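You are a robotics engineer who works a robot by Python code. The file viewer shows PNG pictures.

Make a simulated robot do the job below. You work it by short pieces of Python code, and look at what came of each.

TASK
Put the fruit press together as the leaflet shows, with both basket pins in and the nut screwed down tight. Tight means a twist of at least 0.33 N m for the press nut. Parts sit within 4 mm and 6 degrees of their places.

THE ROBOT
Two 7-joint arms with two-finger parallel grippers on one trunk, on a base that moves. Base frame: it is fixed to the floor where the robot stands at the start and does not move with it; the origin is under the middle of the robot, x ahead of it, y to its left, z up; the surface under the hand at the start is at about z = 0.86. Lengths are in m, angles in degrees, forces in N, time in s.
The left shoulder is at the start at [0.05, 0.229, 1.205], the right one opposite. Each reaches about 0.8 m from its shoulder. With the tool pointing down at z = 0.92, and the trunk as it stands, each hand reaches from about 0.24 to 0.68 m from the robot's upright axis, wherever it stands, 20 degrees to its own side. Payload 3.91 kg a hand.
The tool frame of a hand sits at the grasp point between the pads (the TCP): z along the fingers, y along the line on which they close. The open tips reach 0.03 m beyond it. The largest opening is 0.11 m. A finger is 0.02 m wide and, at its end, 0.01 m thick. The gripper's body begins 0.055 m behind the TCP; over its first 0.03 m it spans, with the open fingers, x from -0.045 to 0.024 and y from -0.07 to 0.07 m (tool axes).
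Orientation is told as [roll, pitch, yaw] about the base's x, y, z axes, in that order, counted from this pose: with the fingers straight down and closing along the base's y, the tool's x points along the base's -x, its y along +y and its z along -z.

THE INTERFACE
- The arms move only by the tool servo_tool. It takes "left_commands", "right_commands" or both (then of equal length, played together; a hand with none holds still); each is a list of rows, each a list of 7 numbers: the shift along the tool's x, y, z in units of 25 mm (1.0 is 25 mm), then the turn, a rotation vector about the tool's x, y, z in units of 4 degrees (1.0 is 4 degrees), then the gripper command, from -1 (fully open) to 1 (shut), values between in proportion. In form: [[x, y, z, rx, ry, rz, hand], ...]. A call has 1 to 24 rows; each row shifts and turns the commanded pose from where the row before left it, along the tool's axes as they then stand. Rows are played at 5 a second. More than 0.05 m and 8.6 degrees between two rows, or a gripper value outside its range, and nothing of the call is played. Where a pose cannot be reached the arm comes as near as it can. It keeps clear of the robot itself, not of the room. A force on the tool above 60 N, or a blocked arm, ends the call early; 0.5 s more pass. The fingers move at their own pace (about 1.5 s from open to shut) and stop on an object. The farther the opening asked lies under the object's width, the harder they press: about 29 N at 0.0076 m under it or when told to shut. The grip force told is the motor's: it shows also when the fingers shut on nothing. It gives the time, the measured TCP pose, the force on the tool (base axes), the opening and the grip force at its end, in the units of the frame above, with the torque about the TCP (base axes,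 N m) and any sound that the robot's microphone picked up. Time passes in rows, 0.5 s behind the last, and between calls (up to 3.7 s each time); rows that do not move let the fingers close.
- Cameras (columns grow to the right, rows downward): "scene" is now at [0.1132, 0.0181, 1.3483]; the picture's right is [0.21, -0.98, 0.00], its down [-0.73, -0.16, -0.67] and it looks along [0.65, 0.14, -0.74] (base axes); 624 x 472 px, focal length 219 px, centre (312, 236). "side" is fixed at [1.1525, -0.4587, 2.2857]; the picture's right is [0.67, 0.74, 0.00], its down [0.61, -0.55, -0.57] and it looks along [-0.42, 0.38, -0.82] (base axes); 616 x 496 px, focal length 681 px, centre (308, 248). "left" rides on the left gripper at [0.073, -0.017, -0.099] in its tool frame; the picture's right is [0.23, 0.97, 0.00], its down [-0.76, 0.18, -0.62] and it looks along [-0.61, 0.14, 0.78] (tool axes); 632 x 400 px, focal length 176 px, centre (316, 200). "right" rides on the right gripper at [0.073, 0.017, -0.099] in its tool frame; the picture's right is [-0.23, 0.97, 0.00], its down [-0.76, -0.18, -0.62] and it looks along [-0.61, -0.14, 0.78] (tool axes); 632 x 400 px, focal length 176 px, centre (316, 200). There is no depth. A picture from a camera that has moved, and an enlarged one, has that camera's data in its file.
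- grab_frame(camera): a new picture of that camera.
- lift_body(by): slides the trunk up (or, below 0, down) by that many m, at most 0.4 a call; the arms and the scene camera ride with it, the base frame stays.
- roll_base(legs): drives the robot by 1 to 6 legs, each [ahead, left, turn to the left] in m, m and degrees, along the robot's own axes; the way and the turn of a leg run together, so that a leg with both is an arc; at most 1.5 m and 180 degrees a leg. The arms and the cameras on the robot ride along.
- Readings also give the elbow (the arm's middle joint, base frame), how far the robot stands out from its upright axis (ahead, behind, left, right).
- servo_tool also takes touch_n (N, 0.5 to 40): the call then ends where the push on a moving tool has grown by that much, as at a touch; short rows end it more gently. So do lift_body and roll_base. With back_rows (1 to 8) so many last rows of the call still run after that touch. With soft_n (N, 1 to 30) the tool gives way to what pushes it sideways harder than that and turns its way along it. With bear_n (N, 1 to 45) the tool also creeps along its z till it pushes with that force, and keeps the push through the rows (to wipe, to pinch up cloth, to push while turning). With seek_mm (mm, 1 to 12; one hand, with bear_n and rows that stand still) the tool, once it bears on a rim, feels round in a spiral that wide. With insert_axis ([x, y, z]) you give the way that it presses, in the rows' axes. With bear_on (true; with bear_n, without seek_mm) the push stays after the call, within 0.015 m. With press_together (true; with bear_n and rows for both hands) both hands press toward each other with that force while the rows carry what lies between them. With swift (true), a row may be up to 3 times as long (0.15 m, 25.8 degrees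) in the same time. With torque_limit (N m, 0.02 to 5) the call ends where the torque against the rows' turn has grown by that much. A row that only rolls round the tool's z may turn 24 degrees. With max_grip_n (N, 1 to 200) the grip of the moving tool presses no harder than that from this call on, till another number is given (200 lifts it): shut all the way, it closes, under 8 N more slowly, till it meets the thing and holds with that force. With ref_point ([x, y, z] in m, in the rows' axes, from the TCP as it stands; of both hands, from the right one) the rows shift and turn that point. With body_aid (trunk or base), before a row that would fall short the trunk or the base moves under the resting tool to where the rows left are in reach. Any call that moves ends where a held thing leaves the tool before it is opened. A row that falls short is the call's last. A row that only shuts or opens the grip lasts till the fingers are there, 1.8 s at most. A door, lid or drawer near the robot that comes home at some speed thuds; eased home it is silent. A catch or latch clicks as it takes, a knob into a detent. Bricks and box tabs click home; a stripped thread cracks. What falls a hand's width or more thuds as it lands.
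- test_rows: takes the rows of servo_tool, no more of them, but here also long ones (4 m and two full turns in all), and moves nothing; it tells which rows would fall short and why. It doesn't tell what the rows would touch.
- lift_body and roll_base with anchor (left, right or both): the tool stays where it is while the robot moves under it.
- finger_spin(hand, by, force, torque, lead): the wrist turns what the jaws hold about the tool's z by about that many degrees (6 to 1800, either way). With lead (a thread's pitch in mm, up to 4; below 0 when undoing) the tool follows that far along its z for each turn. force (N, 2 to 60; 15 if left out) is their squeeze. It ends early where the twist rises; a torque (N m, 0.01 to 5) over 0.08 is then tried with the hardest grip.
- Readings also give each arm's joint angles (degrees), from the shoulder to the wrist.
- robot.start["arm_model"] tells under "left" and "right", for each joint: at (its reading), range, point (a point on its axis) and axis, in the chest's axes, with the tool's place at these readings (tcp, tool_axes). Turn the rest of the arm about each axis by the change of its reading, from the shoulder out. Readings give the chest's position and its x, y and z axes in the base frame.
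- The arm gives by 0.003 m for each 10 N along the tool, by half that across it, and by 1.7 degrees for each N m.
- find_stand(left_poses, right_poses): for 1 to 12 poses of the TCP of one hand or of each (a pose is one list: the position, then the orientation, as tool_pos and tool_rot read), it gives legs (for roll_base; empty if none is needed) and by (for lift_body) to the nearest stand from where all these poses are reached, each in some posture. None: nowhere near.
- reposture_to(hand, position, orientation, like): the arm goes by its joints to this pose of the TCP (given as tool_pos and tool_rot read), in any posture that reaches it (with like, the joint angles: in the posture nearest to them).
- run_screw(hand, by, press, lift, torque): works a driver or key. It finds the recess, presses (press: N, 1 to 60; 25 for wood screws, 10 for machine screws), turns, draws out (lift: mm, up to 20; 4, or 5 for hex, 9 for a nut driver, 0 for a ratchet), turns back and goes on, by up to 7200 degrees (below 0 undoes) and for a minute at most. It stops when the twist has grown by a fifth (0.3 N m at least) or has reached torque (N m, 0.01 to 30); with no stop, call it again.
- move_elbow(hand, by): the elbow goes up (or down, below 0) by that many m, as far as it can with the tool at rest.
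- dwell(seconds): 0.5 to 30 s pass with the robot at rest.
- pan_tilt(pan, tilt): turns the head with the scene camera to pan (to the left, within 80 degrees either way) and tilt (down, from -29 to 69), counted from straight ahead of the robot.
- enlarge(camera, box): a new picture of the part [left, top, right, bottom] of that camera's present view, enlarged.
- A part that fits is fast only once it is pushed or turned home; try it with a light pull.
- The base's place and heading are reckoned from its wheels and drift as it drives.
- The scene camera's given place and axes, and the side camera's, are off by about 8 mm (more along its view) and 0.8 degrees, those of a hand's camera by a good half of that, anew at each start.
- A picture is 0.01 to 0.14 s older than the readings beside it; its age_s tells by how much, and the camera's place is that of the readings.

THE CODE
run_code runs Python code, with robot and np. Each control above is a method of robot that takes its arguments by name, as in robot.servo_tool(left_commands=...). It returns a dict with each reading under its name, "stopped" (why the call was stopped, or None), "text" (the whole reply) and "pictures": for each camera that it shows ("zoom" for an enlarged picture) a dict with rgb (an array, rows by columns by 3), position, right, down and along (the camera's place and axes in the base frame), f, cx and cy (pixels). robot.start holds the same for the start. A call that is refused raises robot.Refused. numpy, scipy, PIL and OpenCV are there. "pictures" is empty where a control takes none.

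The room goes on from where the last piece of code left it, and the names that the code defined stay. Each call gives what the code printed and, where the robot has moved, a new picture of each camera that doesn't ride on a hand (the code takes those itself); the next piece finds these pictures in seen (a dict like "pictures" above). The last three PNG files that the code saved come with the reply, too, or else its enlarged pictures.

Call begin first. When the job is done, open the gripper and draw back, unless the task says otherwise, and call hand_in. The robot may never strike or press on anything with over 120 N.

Request:
begin()

```text
The code runs in /workdir/runs/start0.
clock: 0.0
left_tool_pos: [0.463, 0.2049, 1.1541]
left_tool_rot: [0.0, 0.1, 0.1]
left_force: [0.0, 0.0, 0.2]
left_wrist_torque: [0.0, -0.04, -0.01]
left_width: 0.1102
left_grip_force: 0.0
left_joint angles: [100.1, 43.3, -78.4, 96.2, -80.3, 107.4, -124.8]
left_elbow: [0.2848, 0.428, 1.2544]
right_tool_pos: [0.4033, -0.1039, 1.2166]
right_tool_rot: [0.0, 0.0, -0.1]
right_force: [-0.1, 0.8, 0.8]
right_wrist_torque: [0.0, -0.02, 0.03]
right_width: 0.1099
right_grip_force: 0.1
right_joint angles: [126.3, 31.0, -98.5, 99.2, -57.8, 95.7, -112.5]
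right_elbow: [0.2737, -0.3742, 1.3672]
trunk travel left (down, up): [-0.425, 0.078]
robot x, y, heading: [-0.0008, 0.0015, -0.0]
stands out: [0.511, 0.295, 0.495, 0.434]
chest position: [0.0002, -0.0001, 1.2038]
chest axes: [[1.0, 0.0, 0.0], [0.0, 1.0, 0.0], [0.0, 0.0, 1.0]]
head pan, tilt: [12.2, 48.1]
at 0 s; pictures: scene, side
```

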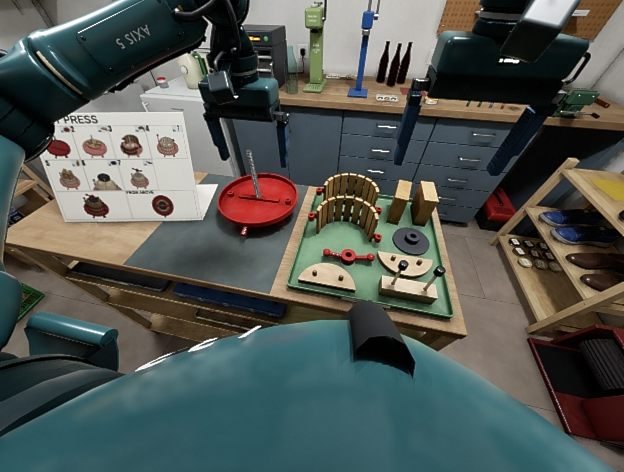

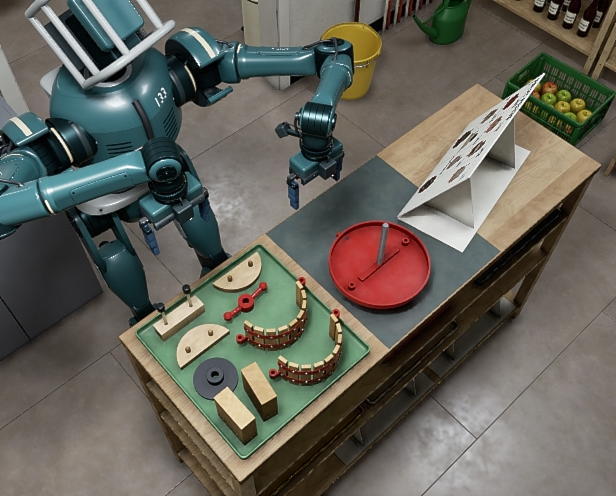

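```python
r=robot.enlarge(camera="scene", box=[40,105,210,230])
print(r['text'])
r=robot.enlarge(camera="scene", box=[280,160,460,325])
r=robot.enlarge(camera="side", box=[120,230,380,470])
print(robot.start.keys())
print(robot.start['arm_model'])
```

```text
3.67 times; it has an f, cx and cy of its own
dict_keys(['stopped', 'text', 'clock', 'left_tool_pos', 'left_tool_rot', 'left_force', 'left_wrist_torque', 'left_width', 'left_grip_force', 'left_joint angles', 'left_elbow', 'right_tool_pos', 'right_tool_rot', 'right_force', 'right_wrist_torque', 'right_width', 'right_grip_force', 'right_joint angles', 'right_elbow', 'trunk travel left (down, up)', 'robot x, y, heading', 'stands out', 'chest position', 'chest axes', 'head pan, tilt', 'pictures', 'arm_model'])
{'left': {'at': [100.07, 43.29, -78.44, 96.17, -80.31, 107.39, -124.78], 'range': [[-66.0, 170.0], [-23.0, 147.0], [-147.0, 147.0], [2.0, 144.0], [-164.0, 164.0], [-115.0, 115.0], [-172.0, 172.0]], 'point': [[0.05, 0.1646, 0.0], [0.05, 0.229, 0.0], [0.1167, 0.2928, 0.0118], [0.2847, 0.4273, 0.0458], [0.3527, 0.3642, 0.0777], [0.464, 0.2046, 0.1387], [0.464, 0.2045, 0.0837]], 'axis': [[0.0, -1.0, 0.0], [-0.1749, 0.0, 0.9846], [-0.7167, -0.6856, -0.1273], [0.3066, -0.1459, -0.9406], [-0.5457, 0.7827, -0.2993], [0.8204, 0.5718, -0.0003], [0.0001, 0.0005, 1.0]], 'slides': [False, False, False, False, False, False, False], 'tcp': [0.464, 0.2045, -0.0513], 'tool_axes': [[-1.0, -0.0018, 0.0001], [-0.0018, 1.0, -0.0005], [-0.0001, -0.0005, -1.0]]}, 'right': {'at': [126.34, 31.01, -98.48, 99.16, -57.8, 95.7, -112.47], 'range': [[-66.0, 170.0], [-23.0, 147.0], [-147.0, 147.0], [2.0, 144.0], [-164.0, 164.0], [-115.0, 115.0], [-172.0, 172.0]], 'point': [[0.05, -0.1646, 0.0], [0.05, -0.229, 0.0], [0.1142, -0.2769, 0.0472], [0.274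, -0.3718, 0.1611], [0.3258, -0.291, 0.1813], [0.4037, -0.1036, 0.2017], [0.4037, -0.1036, 0.1467]], 'axis': [[0.0, -1.0, 0.0], [0.5926, 0.0, -0.8055], [0.6903, -0.5152, 0.5079], [-0.5249, 0.1264, 0.8417], [0.3816, 0.9189, 0.1], [-0.9235, 0.3836, -0.0005], [0.0007, 0.0004, -1.0]], 'slides': [False, False, False, False, False, False, False], 'tcp': [0.4038, -0.1035, 0.0117], 'tool_axes': [[-1.0, 0.0016, -0.0007], [0.0016, 1.0, 0.0004], [0.0007, 0.0004, -1.0]]}}
at 0 s; pictures: 002_zoom.png, 003_zoom.png, 004_zoom.png
```

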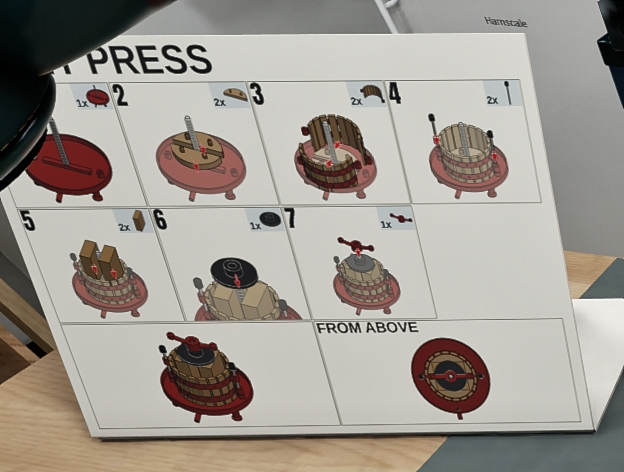

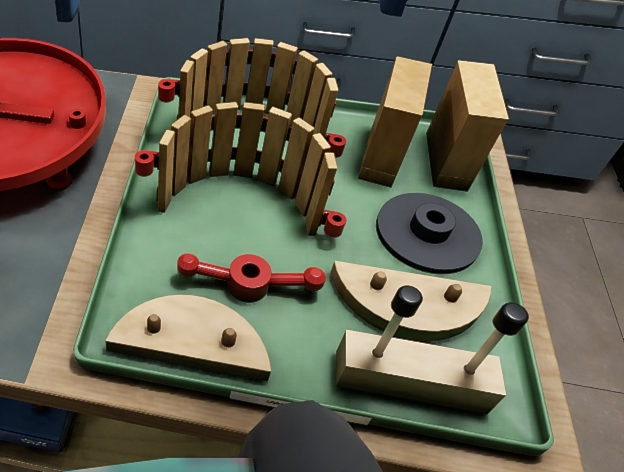

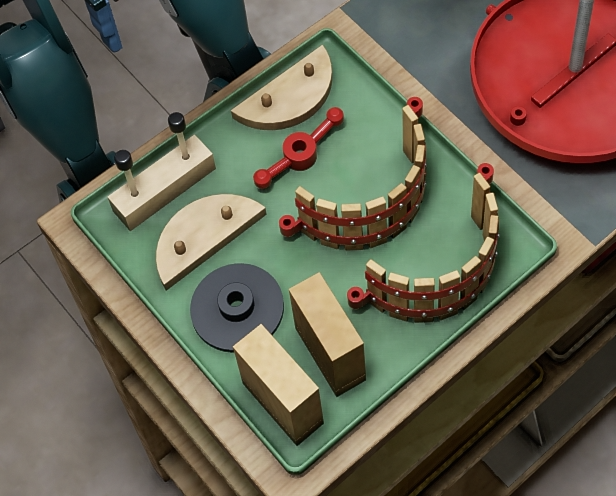

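```python
r=robot.enlarge(camera="scene", box=[45,122,120,172])
r=robot.enlarge(camera="scene", box=[112,122,192,172])
r=robot.enlarge(camera="scene", box=[45,155,165,200])
```

```text
at 0 s; pictures: 005_zoom.png, 006_zoom.png, 007_zoom.png
```

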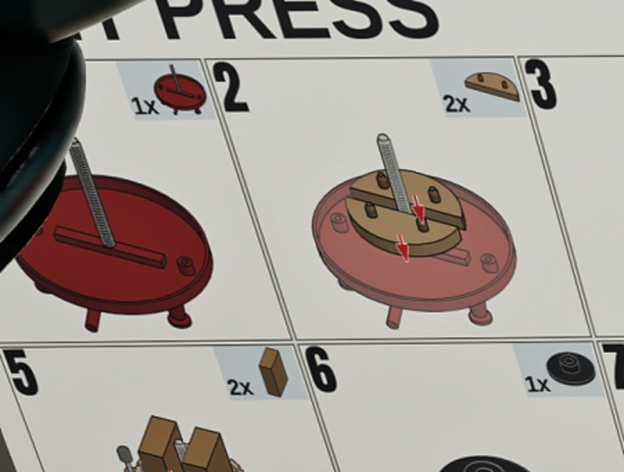

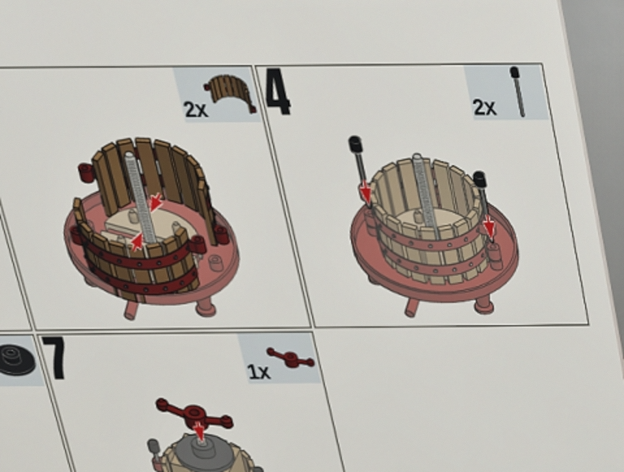

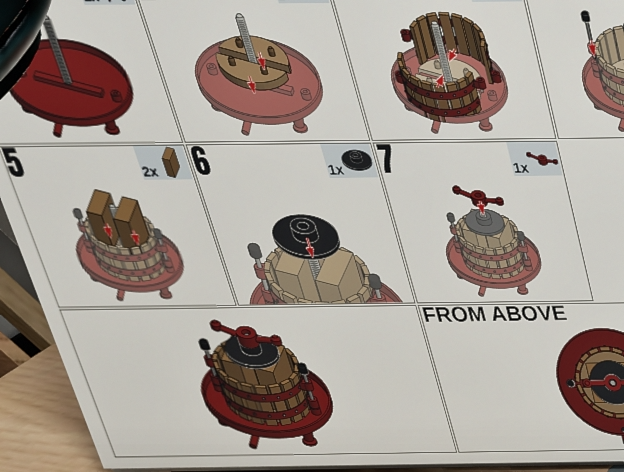

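```python
r=robot.enlarge(camera="scene", box=[65,185,195,225])
r=robot.enlarge(camera="scene", box=[205,140,310,245])
r=robot.enlarge(camera="side", box=[315,205,445,320])
```

```text
at 0 s; pictures: 008_zoom.png, 009_zoom.png, 010_zoom.png
```

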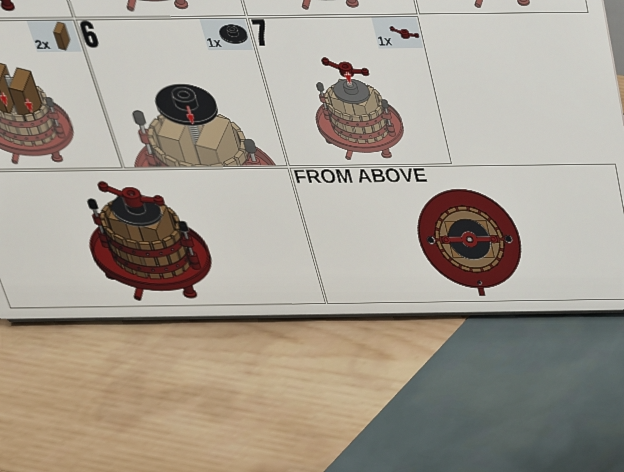

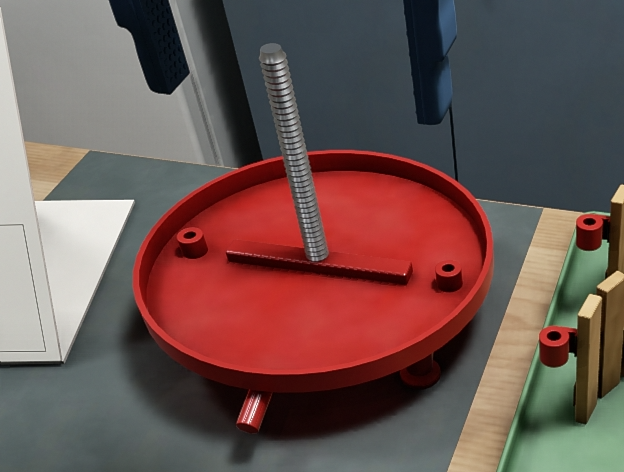

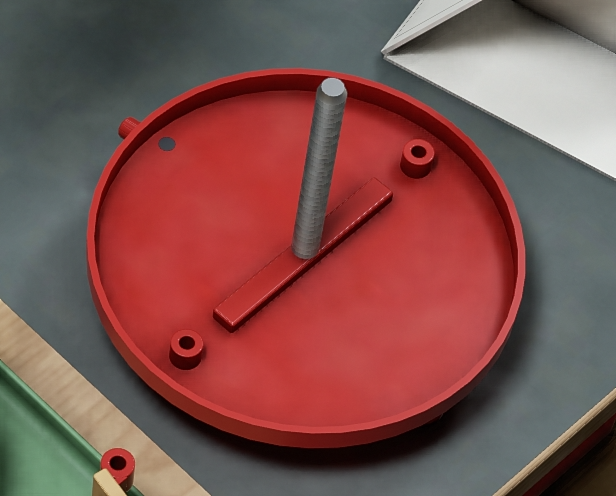

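```python
lib = r'''
import numpy as np, cv2
from scipy.spatial.transform import Rotation as Rot
from PIL import Image, ImageDraw
R0=np.diag([-1.,1.,-1.])
def rpy2R(rpy): return Rot.from_euler('xyz',rpy,degrees=True).as_matrix()@R0
def R2rpy(R): return Rot.from_matrix(R@R0.T).as_euler('xyz',degrees=True)
def ray(p,u,v):
    d=np.array(p['along'])+np.array(p['right'])*(u-p['cx'])/p['f']+np.array(p['down'])*(v-p['cy'])/p['f']
    return np.array(p['position'],float), d/np.linalg.norm(d)
def onz(p,u,v,z):
    o,d=ray(p,u,v); return o+d*(z-o[2])/d[2]
def proj(p,X):
    X=np.asarray(X,float)-np.array(p['position'])
    w=X@np.array(p['along'])
    return np.stack([p['cx']+p['f']*(X@np.array(p['right']))/w, p['cy']+p['f']*(X@np.array(p['down']))/w],-1)
def tri(obs):
    A=np.zeros((3,3));b=np.zeros(3);rs=[]
    for p,u,v in obs:
        o,d=ray(p,u,v);M=np.eye(3)-np.outer(d,d);A+=M;b+=M@o;rs.append((o,M))
    X=np.linalg.solve(A,b)
    return X,[round(float(np.linalg.norm(M@(X-o)))*1000,1) for o,M in rs]
def save(p,name,scale=1):
    im=Image.fromarray(np.asarray(p['rgb'] if isinstance(p,dict) else p).astype(np.uint8))
    if scale!=1: im=im.resize((int(im.width*scale),int(im.height*scale)),Image.LANCZOS)
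    im.save(name)
'''
open('lib.py','w').write(lib); exec(lib)
np.set_printoptions(precision=4,suppress=True)
def zoom(cam,box):
    return robot.enlarge(camera=cam,box=[int(b) for b in box])['pictures']['zoom']
S0=robot.start['pictures']['scene'];D0=robot.start['pictures']['side']
for k in S0:
    if k!='rgb': print(k,S0[k],D0[k])
zb1=zoom('scene',[205,140,310,245]); zb2=zoom('side',[315,205,445,320])
zt1=zoom('scene',[280,160,460,325]); zt2=zoom('side',[120,230,380,470])
print({k:v for k,v in zb1.items() if k!='rgb'})
for n,a,b in [('spindle top',(272,49),(333,87)),('sockL',(190,236),(418,151)),('sockR',(449,268),(186,343))]:
    print(n,tri([(zb1,*a),(zb2,*b)]))
for n,a,b in [('nut',(250,269),(299,146)),('plate',(435,216),(235,298)),('pinL',(408,295),(176,118)),('pinR',(513,313),(123,157)),('peg',(153,319),(309,66)),('peg',(229,333),(266,97)),('peg',(379,275),(226,209)),('peg',(455,288),(180,244)),('lug A hi',(145,157),(415,103)),('lug A lo',(336,218),(287,223)),('lug B hi',(167,84),(486,170)),('lug B lo',(338,140),(356,295))]:
    print(n,tri([(zt1,*a),(zt2,*b)]))
save(S0,'a.png',1)
```

```text
position [0.1132 0.0181 1.3483] [ 1.1525 -0.4587  2.2857]
right [ 0.2114 -0.9774  0.    ] [0.6697 0.7427 0.    ]
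down [-0.7271 -0.1573 -0.6683] [ 0.6095 -0.5496 -0.5714]
along [ 0.6531  0.1413 -0.7439] [-0.4244  0.3827 -0.8207]
f 218.7 681.4
cx 312.0 308.0
cy 236.0 248.0
age_s 0.096 0.119
{'position': array([0.1132, 0.0181, 1.3483]), 'right': array([ 0.2114, -0.9774,  0.    ]), 'down': array([-0.7271, -0.1573, -0.6683]), 'along': array([ 0.6531,  0.1413, -0.7439]), 'f': 983.2, 'cx': 557.0, 'cy': 431.5, 'age_s': 0.096}
spindle top (array([0.5953, 0.2803, 1.0786]), [6.2, 6.2])
sockL (array([0.5935, 0.3706, 0.9368]), [7.2, 7.2])
sockR (array([0.598 , 0.1872, 0.9357]), [9.2, 9.2])
nut (array([ 0.4554, -0.0123,  0.9069]), [12.3, 12.3])
plate (array([ 0.5569, -0.1792,  0.9052]), [13.6, 13.6])
pinL (array([ 0.3871, -0.1167,  0.9942]), [12.8, 12.8])
pinR (array([ 0.389 , -0.1866,  0.9914]), [13.3, 13.3])
peg (array([0.3821, 0.0607, 0.9157]), [10.9, 10.9])
peg (array([ 0.3827, -0.0019,  0.9138]), [12.0, 12.0])
peg (array([ 0.4687, -0.1231,  0.9111]), [13.6, 13.6])
peg (array([ 0.4697, -0.1863,  0.9096]), [13.3, 13.3])
lug A hi (array([0.5228, 0.0993, 0.9594]), [9.2, 9.2])
lug A lo (array([ 0.5265, -0.0848,  0.9133]), [13.0, 13.0])
lug B hi (array([0.637 , 0.1006, 0.9578]), [9.7, 9.7])
lug B lo (array([ 0.6402, -0.0845,  0.9125]), [12.0, 12.0])
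at 0 s; pictures: a.png
```

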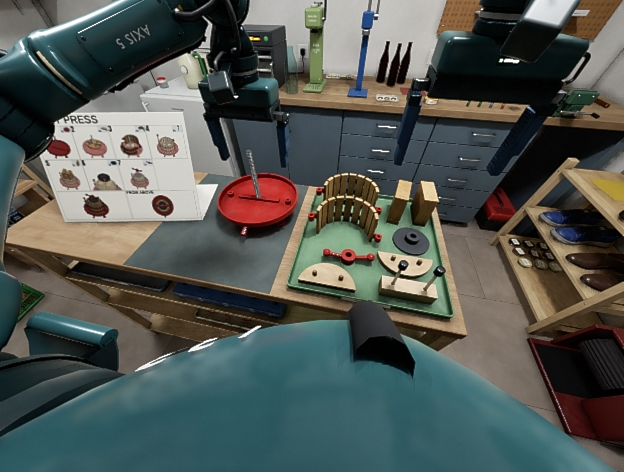

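```python
lib2 = r'''
ST={}
def upd(r):
    for k,v in r.items():
        if k not in('pictures','text'): ST[k]=v
    return r
def pose(h): return np.array(ST[h+'_tool_pos'],float), rpy2R(ST[h+'_tool_rot'])
GR={'left':-1.0,'right':-1.0}
def g_of(w): return float(np.clip(1-2*w/0.11,-1,1))
def rows_to(p0,Ra,p1,Rb,g,step=0.03,astep=7.0,n=None):
    d=np.asarray(p1,float)-p0; rv=Rot.from_matrix(Ra.T@Rb).as_rotvec()
    if n is None: n=int(max(1,np.ceil(np.linalg.norm(d)/step-1e-9),np.ceil(np.degrees(np.linalg.norm(rv))/astep-1e-9)))
    rows=[];R=Ra.copy();dR=Rot.from_rotvec(rv/n).as_matrix()
    for i in range(n):
        rows.append([float(x) for x in list(R.T@d/n/0.025)+list(np.degrees(rv/n)/4)+[g]]); R=R@dR
    return rows
def rep(r,h):
    print('t=%.1f'%r['clock'],h,'pos',r[h+'_tool_pos'],'rot',r[h+'_tool_rot'],'F',r[h+'_force'],'T',r[h+'_wrist_torque'],'w',r[h+'_width'],'g',r[h+'_grip_force'],'STOP:' if r['stopped'] else '',r['stopped'] or '')
    for k in r:
        if 'sound' in k or 'heard' in k: print('   ',k,r[k])
def servo(h,rows,quiet=False,**kw):
    r=upd(robot.servo_tool(**{h+'_commands':rows},**kw))
    GR[h]=rows[-1][6]
    if not quiet or r['stopped']: rep(r,h)
    return r
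def move(h,p=None,rpy=None,g=None,R=None,step=0.03,astep=7.0,quiet=False,extra=0,**kw):
    p0,Ra=pose(h)
    if p is None: p=p0
    Rb=R if R is not None else (Ra if rpy is None else rpy2R(rpy))
    if g is None: g=GR[h]
    rows=rows_to(p0,Ra,p,Rb,g,step,astep)+[[0,0,0,0,0,0,g]]*extra
    for i in range(0,len(rows),24):
        r=servo(h,rows[i:i+24],quiet=quiet or i+24<len(rows),**kw)
        if r['stopped']: break
    return r
def test(h,p,rpy=None,R=None):
    p0,Ra=pose(h); Rb=R if R is not None else rpy2R(rpy)
    rows=rows_to(p0,Ra,p,Rb,GR[h],n=12)
    return robot.test_rows(**{h+'_commands':rows})['text']
def grip(h,w=None,g=None,n=1,**kw):
    if g is None: g=g_of(w)
    return servo(h,[[0,0,0,0,0,0,g]]*n,**kw)
def grab(c): 
    r=robot.grab_frame(camera=c); return r['pictures'][c]
'''
open('lib2.py','w').write(lib2); exec(lib2)
upd(robot.start)
r=robot.grab_frame(camera='left'); print(r['text']); print(r.keys())
L=r['pictures']['left']; Rr=grab('right')
save(L,'a.png',1.5); save(Rr,'b.png',1.5)
print({k:v for k,v in L.items() if k!='rgb'})
```

```text
taken
dict_keys(['stopped', 'text', 'taken', 'pictures'])
{'position': array([0.3915, 0.1861, 1.2522]), 'right': array([-0.2292,  0.9733, -0.0008]), 'down': array([0.7611, 0.1797, 0.6233]), 'along': array([ 0.6068,  0.1422, -0.7821]), 'f': 175.8, 'cx': 316.0, 'cy': 200.0, 'age_s': 0.106}
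at 0 s; pictures: a.png, b.png
```

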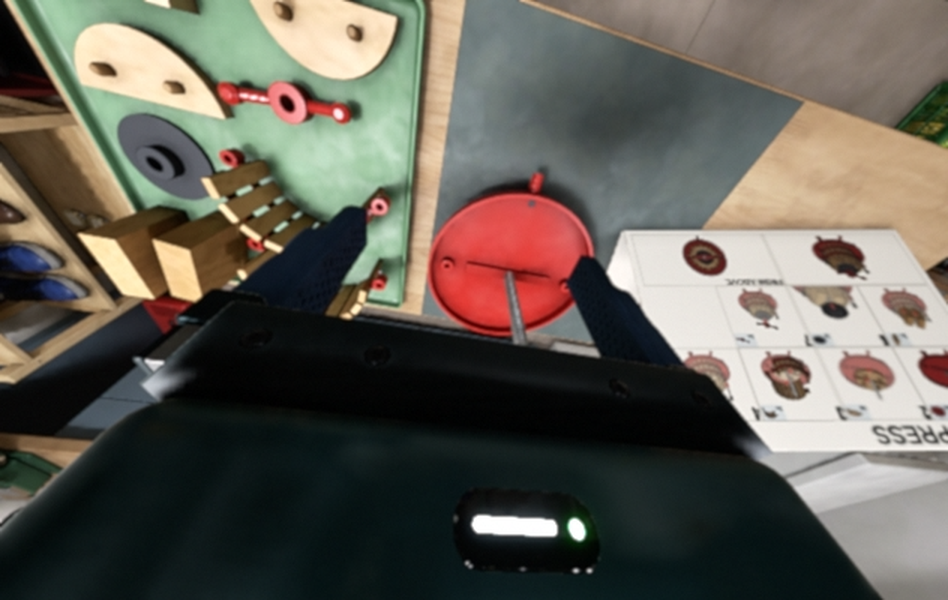

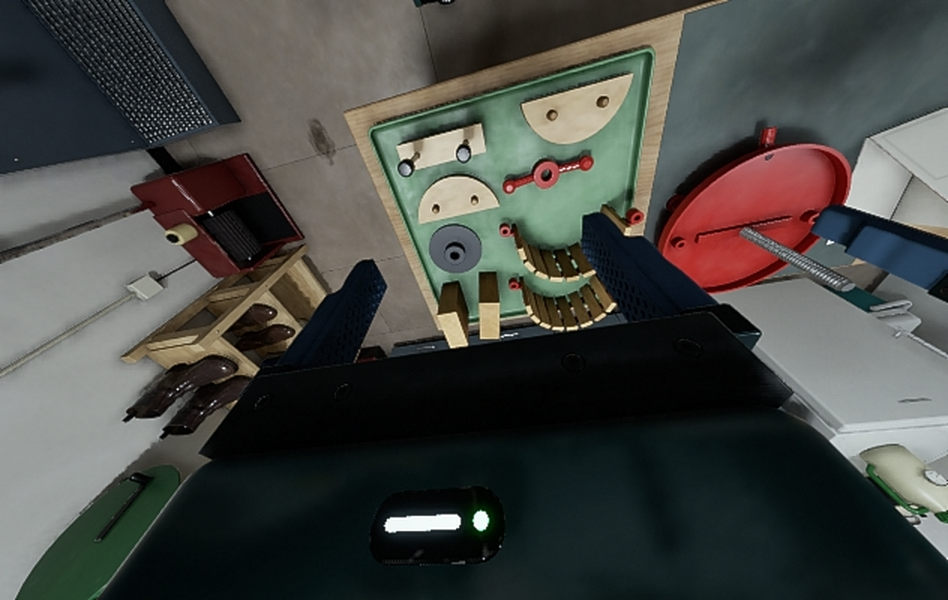

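```python
print(onz(S0,270,303,0.86),onz(S0,466,337,0.86),onz(D0,120,337,0.86),onz(D0,244,488,0.86),onz(D0,600,165,0.86))
z=zoom('side',[0,0,330,400])
z=zoom('right',[200,0,400,100])
P=[[0.38,0.03,0.92,0,0,0],[0.66,-0.19,0.97,0,0,0],[0.67,0.28,1.0,0,0,90],[0.595,0.37,1.03,0,0,0],[0.595,0.28,1.2,0,0,0],[0.39,-0.19,1.0,0,0,0]]
print(robot.find_stand(right_poses=P)['text'])
print(robot.find_stand(left_poses=P)['text'])
```

```text
[0.3138 0.1626 0.86  ] [ 0.3295 -0.2693  0.86  ] [ 0.3092 -0.2899  0.86  ] [ 0.7722 -0.2922  0.86  ] [0.7507 0.9989 0.86  ]
legs: [[0.0, 0.225, 0.0], [0.0, 0.0, 30.0]]
by: 0.0
legs: [[0.0, 0.225, 0.0], [0.0, 0.0, -90.0]]
by: 0.0
at 0 s; pictures: scene, side, 017_zoom.png, 018_zoom.png
```

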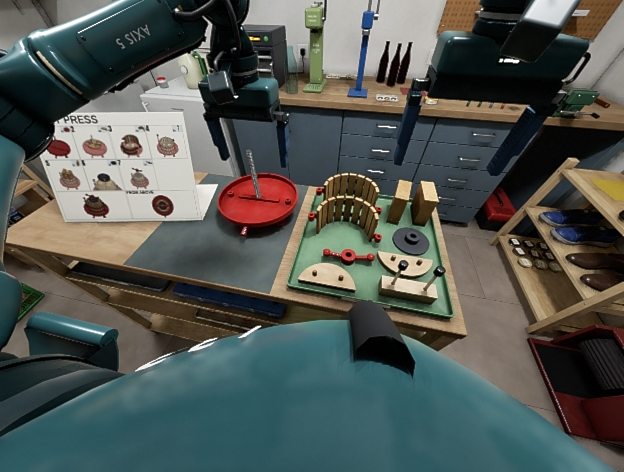

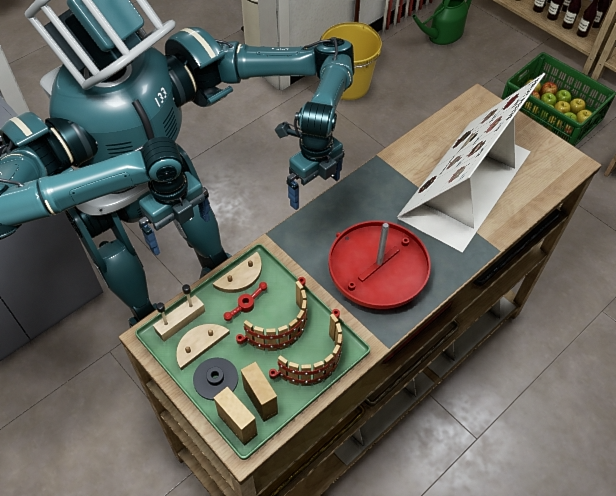

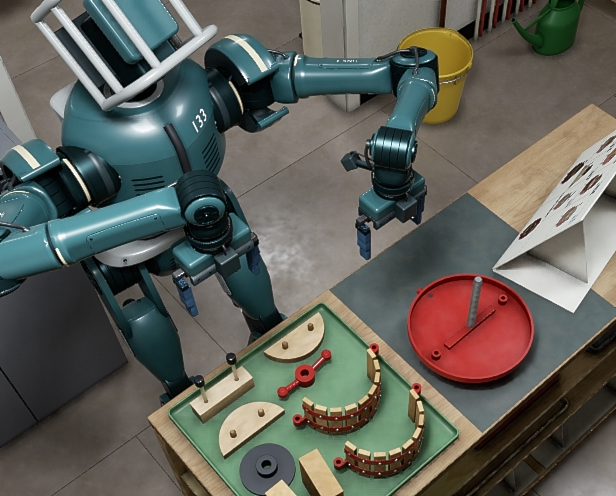

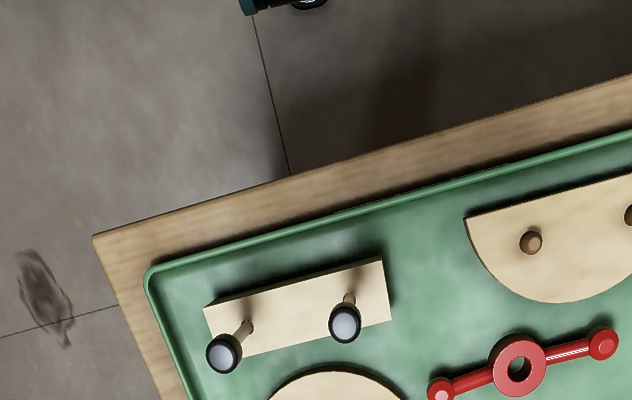

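```python
import time
lib3=r'''
SZ={'left':(632,400),'right':(632,400),'scene':(624,472),'side':(616,496)}
F0={'left':175.8,'right':175.8,'scene':218.7,'side':681.4}
def hires(cam,box,k=4):
    W,H=SZ[cam]; tw,th=W//k,H//k
    x0,y0,x1,y1=[int(round(b)) for b in box]
    x0=max(0,x0);y0=max(0,y0);x1=min(W,x1);y1=min(H,y1)
    out=np.zeros(((y1-y0)*k,(x1-x0)*k,3),np.uint8); P=None
    xs=list(range(x0,x1,tw)); ys=list(range(y0,y1,th))
    for x in xs:
        for y in ys:
            xx=min(x,W-tw); yy=min(y,H-th)
            z=zoom(cam,[xx,yy,xx+tw,yy+th])
            if P is None:
                P={a:b for a,b in z.items() if a!='rgb'}
                P['f']=F0[cam]*k; P['cx']=(W/2-x0)*k; P['cy']=(H/2-y0)*k
            s=P['f']/z['f']
            M=np.array([[s,0,P['cx']-s*z['cx']+0.5*(s-1)],[0,s,P['cy']-s*z['cy']+0.5*(s-1)]])
            sz=(out.shape[1],out.shape[0])
            w=cv2.warpAffine(np.asarray(z['rgb']),M,sz,flags=cv2.INTER_LINEAR,borderMode=cv2.BORDER_REPLICATE)
            m=cv2.warpAffine(np.ones(z['rgb'].shape[:2],np.uint8),M,sz,flags=cv2.INTER_NEAREST)>0
            out[m]=w[m]
    P['rgb']=out; P['cam']=cam
    if cam in('left','right'): P['tool']=pose(cam)
    return P
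'''
open('lib3.py','w').write(lib3); exec(lib3)
t=time.time()
z=zoom('right',[200,0,358,100]); print({k:v for k,v in z.items() if k!='rgb'},z['rgb'].shape, time.time()-t)
V={}
V[0]=hires('right',[230,20,590,230],4); print(time.time()-t)
save(V[0],'a.png')
r=move('right',[0.42,-0.10,1.2],[0,25,0]); print(r['text'])
save(grab('right'),'b.png',1.5)
```

```text
{'position': array([ 0.3315, -0.0859,  1.3149]), 'right': array([0.2291, 0.9734, 0.002 ]), 'down': array([ 0.7605, -0.1802,  0.6238]), 'along': array([ 0.6076, -0.1414, -0.7815]), 'f': 703.2, 'cx': 464.0, 'cy': 800.0, 'age_s': 0.119} (400, 632, 3) 0.6495461463928223
6.165132999420166
t=1.3 right pos [0.4204, -0.1002, 1.2011] rot [-0.1, 25.1, -0.3] F [0.2, 0.1, 0.0] T [-0.01, -0.02, 0.04] w 0.1099 g 0.1  
clock: 1.3
left_tool_pos: [0.4631, 0.2049, 1.1541]
left_tool_rot: [0.0, 0.1, 0.1]
left_force: [0.3, -0.8, -0.4]
left_wrist_torque: [0.01, -0.01, 0.01]
left_width: 0.1102
left_grip_force: 0.1
left_joint angles: [100.1, 43.3, -78.4, 96.2, -80.3, 107.4, -124.8]
left_elbow: [0.2848, 0.428, 1.2544]
right_tool_pos: [0.4204, -0.1002, 1.2011]
right_tool_rot: [-0.1, 25.1, -0.3]
right_force: [0.2, 0.1, 0.0]
right_wrist_torque: [-0.01, -0.02, 0.04]
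right_width: 0.1099
right_grip_force: 0.1
right_joint angles: [116.3, 22.9, -99.3, 78.3, -45.1, 110.0, -120.2]
right_elbow: [0.3156, -0.3316, 1.3336]
right joints allow a turn about the tool's z of: [320.0, -50.0]
trunk travel left (down, up): [-0.425, 0.078]
robot x, y, heading: [-0.0008, 0.0015, -0.0]
stands out: [0.558, 0.295, 0.495, 0.398]
chest position: [0.0003, -0.0001, 1.2038]
chest axes: [[1.0, 0.0, 0.0], [0.0, 1.0, 0.0], [0.0, 0.0, 1.0]]
head pan, tilt: [12.2, 48.1]
at 1 s; pictures: scene, side, a.png, b.png
```

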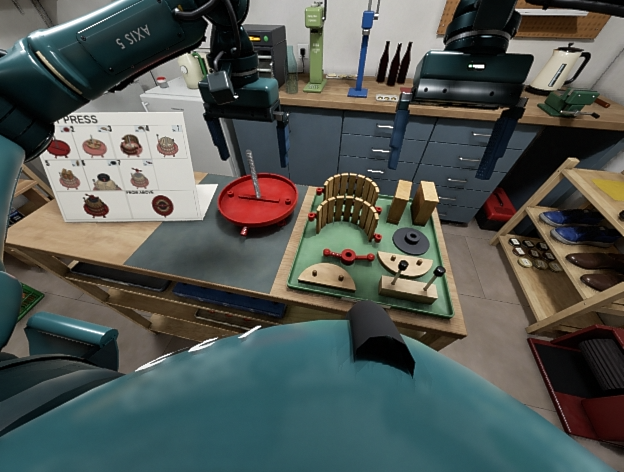

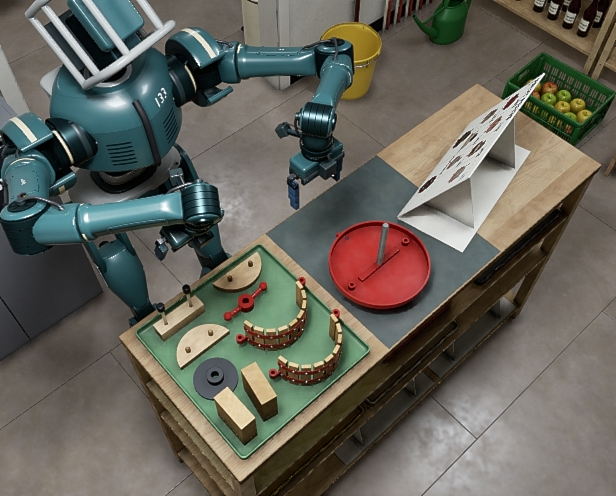

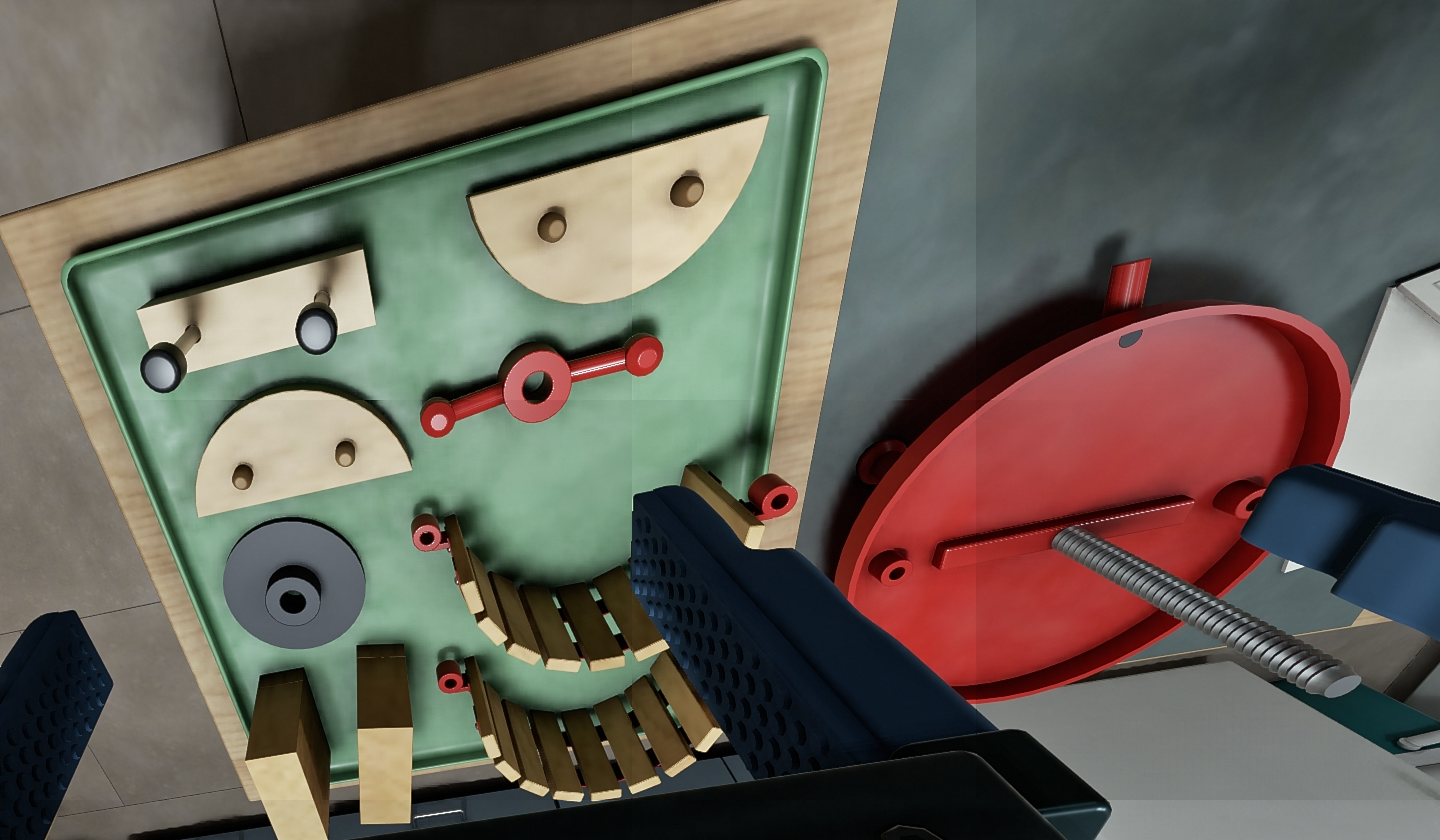

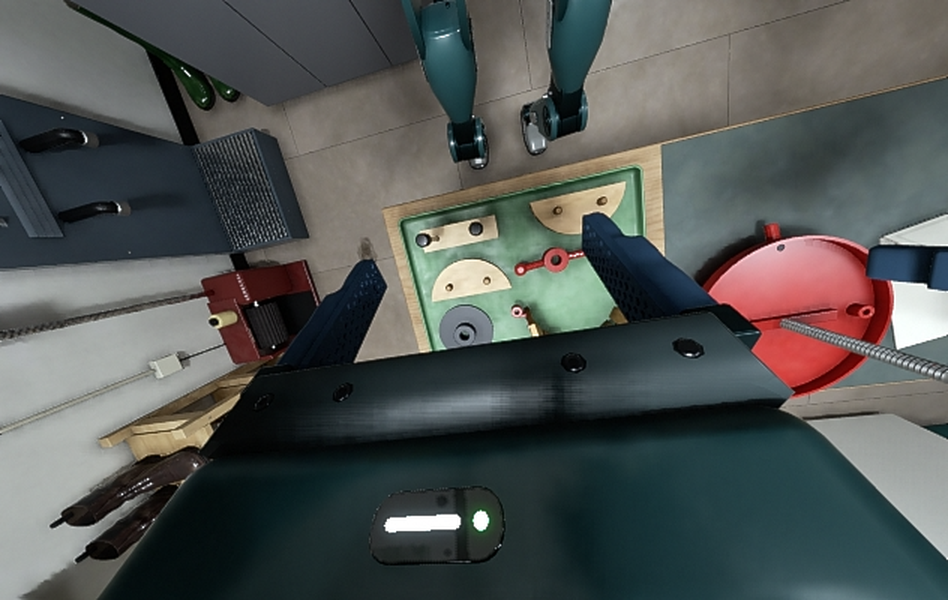

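```python
p=grab('right')
print('toe',onz(p,478/1.5,168/1.5,0.02),onz(p,535/1.5,155/1.5,0.02))
for z in (0.4,0.5): print('knee',onz(p,442/1.5,50/1.5,z))
print('edge',onz(p,385/1.5,210/1.5,0.86),onz(p,662/1.5,145/1.5,0.86))
V[1]=hires('right',[240,60,630,270],4)
save(V[1],'a.png')
z=zoom('side',[30,150,270,350]); save(z,'b.png')
```

```text
toe [ 0.0908 -0.1295  0.02  ] [0.0971 0.1262 0.02  ]
knee [-0.1566 -0.1544  0.4   ]
knee [-0.0965 -0.1466  0.5   ]
edge [ 0.3165 -0.2692  0.86  ] [0.3207 0.174  0.86  ]
at 1 s; pictures: a.png, b.png
```

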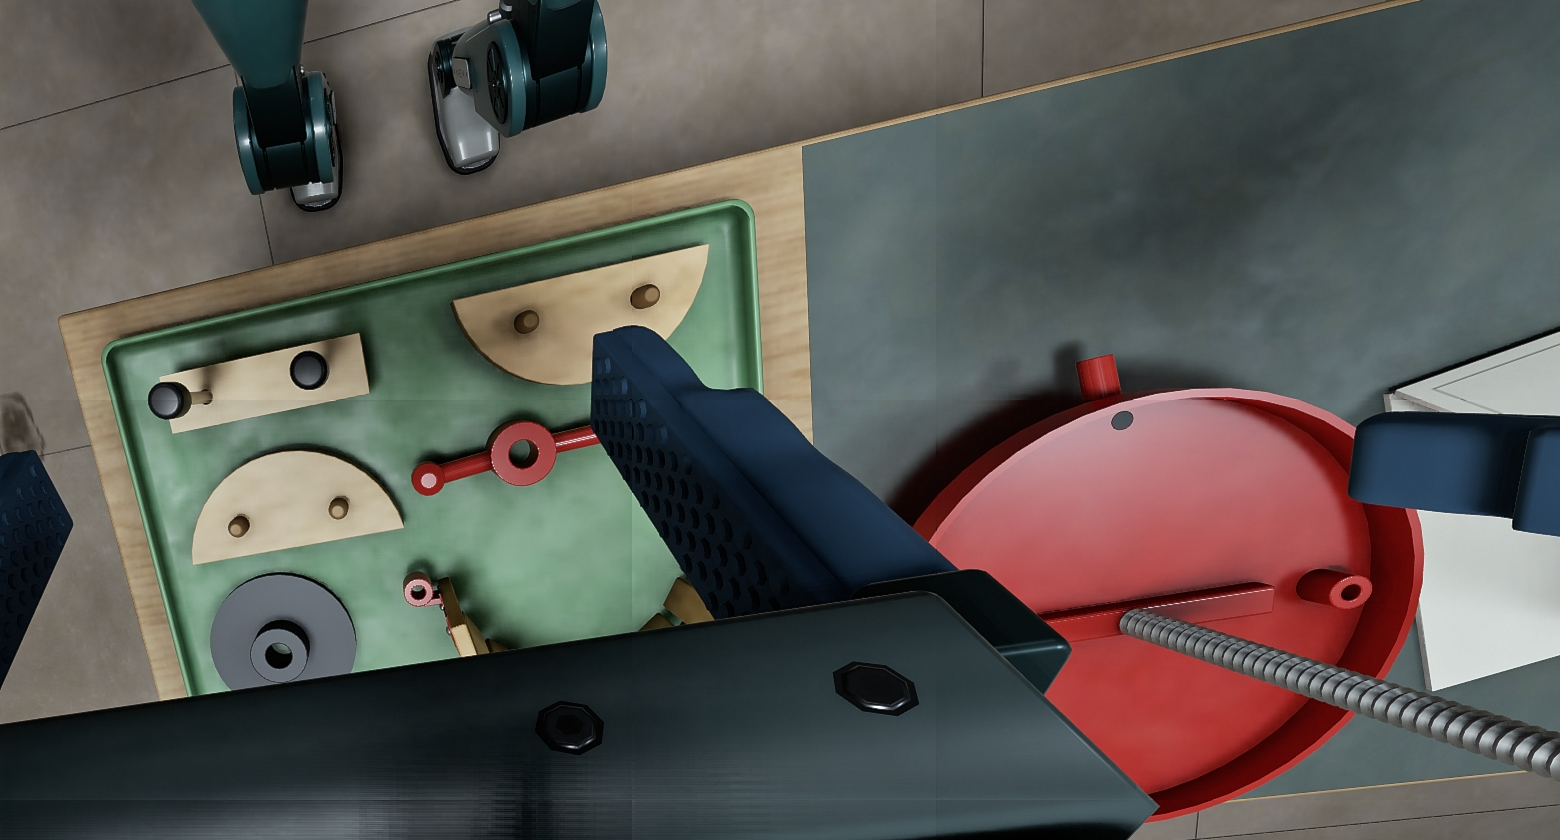

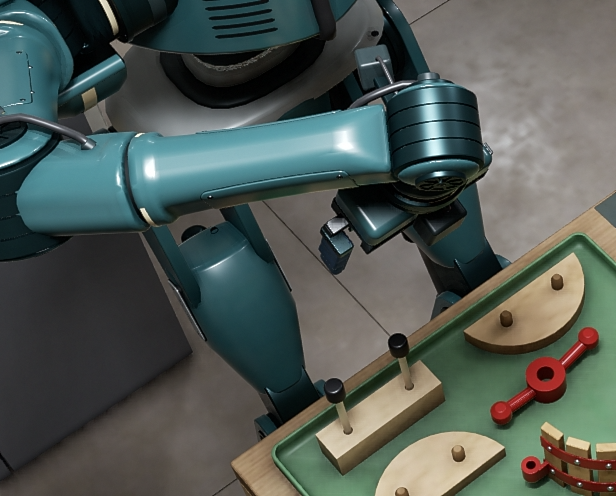

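```python
lib4=r'''
from scipy.optimize import least_squares
AM=robot.start['arm_model']
def fk(h,q):
    m=AM[h]; T=np.eye(4); pts=[]
    for i in range(7):
        a=np.array(m['axis'][i]);a=a/np.linalg.norm(a); p=np.array(m['point'][i])
        pts.append((T@np.r_[p,1])[:3])
        Ri=Rot.from_rotvec(a*np.radians(q[i]-m['at'][i])).as_matrix()
        Ti=np.eye(4);Ti[:3,:3]=Ri;Ti[:3,3]=p-Ri@p; T=T@Ti
    return (T@np.r_[m['tcp'],1])[:3], T[:3,:3]@np.array(m['tool_axes']).T, pts
def ik(h,p,R,stand=None,q0=None):
    # stand: x,y,heading,chest z
    if stand is None:
        c=np.array(ST['chest position']); Rc=np.array(ST['chest axes']).T
    else:
        c=np.array([stand[0],stand[1],stand[3]]); Rc=Rot.from_euler('z',stand[2],degrees=True).as_matrix()
    pl=Rc.T@(np.array(p)-c); Rl=Rc.T@R
    rg=np.array(AM[h]['range']); 
    if q0 is None: q0=np.array([90,40,-80,70,-60,80,0.])
    def f(q):
        a,b,_=fk(h,q)
        return np.r_[(a-pl)*1000,np.degrees(Rot.from_matrix(b.T@Rl).as_rotvec())*3,(q-q0)*0.002]
    best=None
    for q7 in (q0[6],-120,120):
        s=least_squares(f,np.clip(np.r_[q0[:6],q7],rg[:,0]+4,rg[:,1]-4),bounds=(rg[:,0]+3,rg[:,1]-3),max_nfev=60)
        e=np.linalg.norm(s.fun[:6])
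        if best is None or e<best[0]: best=(e,s.x)
        if e<0.5: break
    return round(best[0],1),np.round(best[1])
'''
open('lib4.py','w').write(lib4); exec(lib4)
print(fk('right',ST['right_joint angles'])[0]+ST['chest position'],ST['right_tool_pos'])
PP={'bd1':([0.383,0.03,0.92],[0,0,0]),'pinR':([0.39,-0.187,1.0],[0,0,0]),'blk':([0.66,-0.19,0.98],[0,0,0]),'basB':([0.70,0.01,0.97],[0,0,90]),'basBhi':([0.70,0.01,1.13],[0,0,90]),'far':([0.69,0.28,1.02],[0,0,90]),'farhi':([0.69,0.28,1.13],[0,0,90]),'pinL':([0.595,0.37,1.14],[0,0,0]),'nut':([0.595,0.28,1.15],[0,0,0]),'fartilt':([0.63,0.28,0.96],[0,25,0])}
for stand in [(0.1,0.2,0,1.25),(0.12,0.22,0,1.25),(0.1,0.18,20,1.25),(0.1,0.22,15,1.25)]:
    print(stand)
    for k,(p,o) in PP.items(): print('  ',k,*ik('right',p,rpy2R(o),stand))
o,d=ray(V[1],285,150); print('knee',o+d*(-0.14-o[1])/d[1]); o,d=ray(V[1],555,105); print('knee',o+d*(0.14-o[1])/d[1])
```

```text
[ 0.4211 -0.0998  1.1988] [0.4204, -0.1002, 1.2011]
(0.1, 0.2, 0, 1.25)
   bd1 0.0 [  79.   50. -111.  133. -117.   74.  -92.]
   pinR 0.0 [  76.   96.  -90.  130.  -98.   78. -145.]
   blk 0.0 [  85.   48.  -97.   63.  -88.   79. -165.]
   basB 0.0 [  87.   23. -104.   55.  -84.   76.  122.]
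   basBhi 0.0 [ 104.   23. -104.   57.  -75.   90.  122.]
   far 10.5 [ 86. -20. -90.  19. -93.  84. 130.]
   farhi 12.1 [ 97. -20. -90.  19. -85.  93. 129.]
   pinL 13.9 [ 100.  -20.  -90.   42.  -81.   91. -117.]
   nut 0.0 [ 101.   -5.  -90.   60.  -80.   95. -115.]
   fartilt 27.8 [  78.  -20.  -90.   16.  -82.   94. -143.]
(0.12, 0.22, 0, 1.25)
   bd1 0.0 [  73.   57. -107.  138. -121.   77.  -94.]
   pinR 0.0 [  75.  102.  -90.  131.  -98.   77. -150.]
   blk 0.0 [  85.   53.  -97.   68.  -89.   79. -165.]
   basB 0.0 [  87.   29. -102.   64.  -86.   76.  125.]
   basBhi 0.0 [ 105.   29. -103.   65.  -76.   90.  124.]
   far 0.0 [  90.  -13. -105.   33.  -77.   82.  135.]
   farhi 0.0 [ 101.  -14. -100.   30.  -74.   93.  134.]
   pinL 0.0 [ 101.  -18.  -91.   47.  -79.   94. -115.]
   nut 0.0 [ 101.    1.  -89.   70.  -80.   95. -110.]
   fartilt 9.5 [  78.  -20.  -90.   15.  -83.   98. -144.]
(0.1, 0.18, 20, 1.25)
   bd1 18.9 [-63. 144.  13. 141.  56. -36. 125.]
   pinR 0.0 [  67.  130.  -94.  141.  -98.   65. -149.]
   blk 0.0 [  80.   83.  -93.   86.  -90.   77. -157.]
   basB 0.0 [ 83.  57. -96.  83. -92.  78. 136.]
   basBhi 0.0 [103.  57. -96.  84. -84.  96. 136.]
   far 0.0 [  97.   13. -113.   58.  -72.   76.  151.]
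   farhi 0.0 [ 108.   13. -112.   56.  -66.   85.  149.]
   pinL 0.0 [ 100.    5.  -91.   63.  -81.   94. -102.]
   nut 0.0 [100.  22. -89.  83. -81.  96. -99.]
   fartilt 0.0 [  79.   10.  -91.   44.  -75.   95. -127.]
(0.1, 0.22, 15, 1.25)
   bd1 12.1 [-59. 144.   7. 141.  52. -32. 120.]
   pinR 0.0 [  70.  125.  -93.  134.  -95.   68. -156.]
   blk 0.0 [  82.   76.  -95.   77.  -89.   77. -164.]
   basB 0.0 [ 84.  53. -97.  78. -91.  77. 130.]
   basBhi 0.0 [103.  53. -97.  79. -83.  95. 130.]
   far 0.0 [  95.   13. -109.   58.  -76.   77.  148.]
   farhi 0.0 [ 106.   12. -109.   56.  -69.   87.  146.]
   pinL 0.0 [ 100.    5.  -91.   66.  -81.   94. -104.]
   nut 0.0 [ 100.   22.  -88.   84.  -81.   96. -102.]
   fartilt 0.0 [  79.    8.  -92.   43.  -76.   96. -130.]
knee [ 0.0963 -0.14    0.3547]
knee [0.1705 0.14   0.515 ]
at 1 s; pictures: none, as the robot has not moved
```

```python
for stand in [(0.08,0.2,10,1.25),(0.07,0.21,12,1.25),(0.08,0.22,8,1.25)]:
    print(stand)
    for k,(p,o) in PP.items(): print('  ',k,*ik('right',p,rpy2R(o),stand))
    print('   left hold',*ik('left',[0.50,0.34,0.95],rpy2R([0,0,60]),stand))
```

```text
(0.08, 0.2, 10, 1.25)
   bd1 0.0 [  74.   63. -109.  137. -120.   74.  -91.]
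   pinR 0.0 [  73.  110.  -90.  132.  -97.   74. -147.]
   blk 0.0 [  83.   63.  -96.   68.  -89.   78. -164.]
   basB 0.0 [  86.   38. -102.   64.  -86.   76.  126.]
   basBhi 0.0 [ 104.   38. -102.   65.  -79.   92.  125.]
   far 0.0 [  90.   -6. -104.   29.  -78.   83.  134.]
   farhi 0.0 [ 100.   -7. -102.   26.  -74.   93.  132.]
   pinL 0.0 [ 100.  -10.  -93.   44.  -80.   94. -116.]
   nut 0.0 [ 101.    9.  -90.   68.  -81.   95. -110.]
   fartilt 11.6 [  79.  -15.  -92.    8.  -79.   98. -147.]
   left hold 0.0 [  82.   25. -100.   97.  -99.   78.  -56.]
(0.07, 0.21, 12, 1.25)
   bd1 0.0 [  78.   68. -113.  137. -119.   71.  -93.]
   pinR 0.0 [  73.  113.  -91.  130.  -96.   73. -150.]
   blk 0.0 [  83.   65.  -95.   66.  -88.   78. -167.]
   basB 0.0 [  86.   41. -101.   63.  -86.   76.  124.]
   basBhi 0.0 [ 103.   42. -101.   64.  -80.   93.  124.]
   far 0.0 [  90.   -1. -105.   33.  -77.   82.  135.]
   farhi 0.0 [ 101.   -2. -107.   30.  -69.   91.  133.]
   pinL 0.0 [ 100.   -5.  -92.   48.  -80.   94. -115.]
   nut 0.0 [ 101.   13.  -90.   70.  -81.   96. -111.]
   fartilt 8.9 [  79.  -12.  -92.    7.  -79.   99. -149.]
   left hold 0.0 [  84.   19. -102.   91.  -96.   76.  -58.]
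(0.08, 0.22, 8, 1.25)
   bd1 0.0 [  78.   65. -112.  136. -118.   72.  -95.]
   pinR 0.0 [  74.  109.  -90.  128.  -96.   74. -151.]
   blk 0.0 [  84.   60.  -96.   64.  -88.   79. -168.]
   basB 0.0 [  86.   36. -102.   61.  -86.   76.  122.]
   basBhi 0.0 [ 104.   37. -102.   62.  -79.   92.  122.]
   far 0.0 [  90.   -6. -104.   30.  -78.   83.  133.]
   farhi 0.0 [ 100.   -7. -102.   27.  -74.   93.  131.]
   pinL 0.0 [ 100.   -9.  -92.   47.  -80.   94. -116.]
   nut 0.0 [ 101.   10.  -90.   70.  -81.   96. -112.]
   fartilt 10.8 [  79.  -15.  -93.    8.  -79.   98. -149.]
   left hold 0.0 [  83.   24. -101.   97.  -99.   77.  -53.]
at 1 s; pictures: none, as the robot has not moved
```

```python
print('leaflet top corner',tri([(S0,183,113),(D0,471,179)]),'bottom corner',tri([(S0,197,221),(D0,398,217)]))
move('right',[0.40,-0.13,1.2],[0,0,0])
move('left',[0.32,0.30,1.17],[0,0,0])
r=upd(robot.lift_body(by=0.05)); print(r['stopped'],r['chest position'])
r=upd(robot.roll_base(legs=[[0.0,0.215,0],[0.05,0,0],[0,0,12]])); print(r['text'])
```

```text
leaflet top corner (array([0.6562, 0.4799, 1.132 ]), [5.7, 5.7]) bottom corner (array([0.505 , 0.4477, 0.8821]), [11.3, 11.3])
t=2.6 right pos [0.4005, -0.1294, 1.1988] rot [0.2, -0.4, 0.3] F [0.1, 0.0, 0.4] T [0.0, -0.01, 0.03] w 0.1099 g 0.0  
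t=4.2 left pos [0.3208, 0.3004, 1.1679] rot [-0.1, -0.2, 0.1] F [0.3, 0.4, 0.7] T [-0.01, -0.02, 0.03] w 0.1102 g 0.0  
None [-0.0002, 0.0003, 1.2527]
clock: 10.3
left_tool_pos: [0.3485, 0.515, 1.2198]
left_tool_rot: [0.0, 0.0, 0.1]
left_force: [0.0, 0.8, 0.1]
left_wrist_torque: [0.02, 0.0, 0.02]
left_width: 0.1102
left_grip_force: 0.0
left_joint angles: [112.1, 73.2, -81.3, 124.3, -66.7, 110.4, -124.1]
left_elbow: [0.1759, 0.7334, 1.2951]
right_tool_pos: [0.4283, 0.0855, 1.2479]
right_tool_rot: [0.1, -0.1, 0.5]
right_force: [0.2, 0.7, 1.2]
right_wrist_torque: [0.03, 0.01, 0.03]
right_width: 0.1099
right_grip_force: 0.0
right_joint angles: [125.7, 36.0, -99.6, 103.5, -59.6, 94.8, -114.0]
right_elbow: [0.2954, -0.1805, 1.4033]
trunk travel left (down, up): [-0.472, 0.031]
robot x, y, heading: [0.0263, 0.216, -0.1]
stands out: [0.446, 0.295, 0.584, 0.458]
chest position: [0.0269, 0.2142, 1.252]
chest axes: [[1.0, 0.0003, 0.0], [-0.0003, 1.0, 0.0], [0.0, 0.0, 1.0]]
head pan, tilt: [12.2, 48.1]
stops so far: 1
stopped in leg 2: the robot was blocked (the scanner: something stands in the base's way); the commanded pose is now the measured one
at 10 s; pictures: scene, side
```

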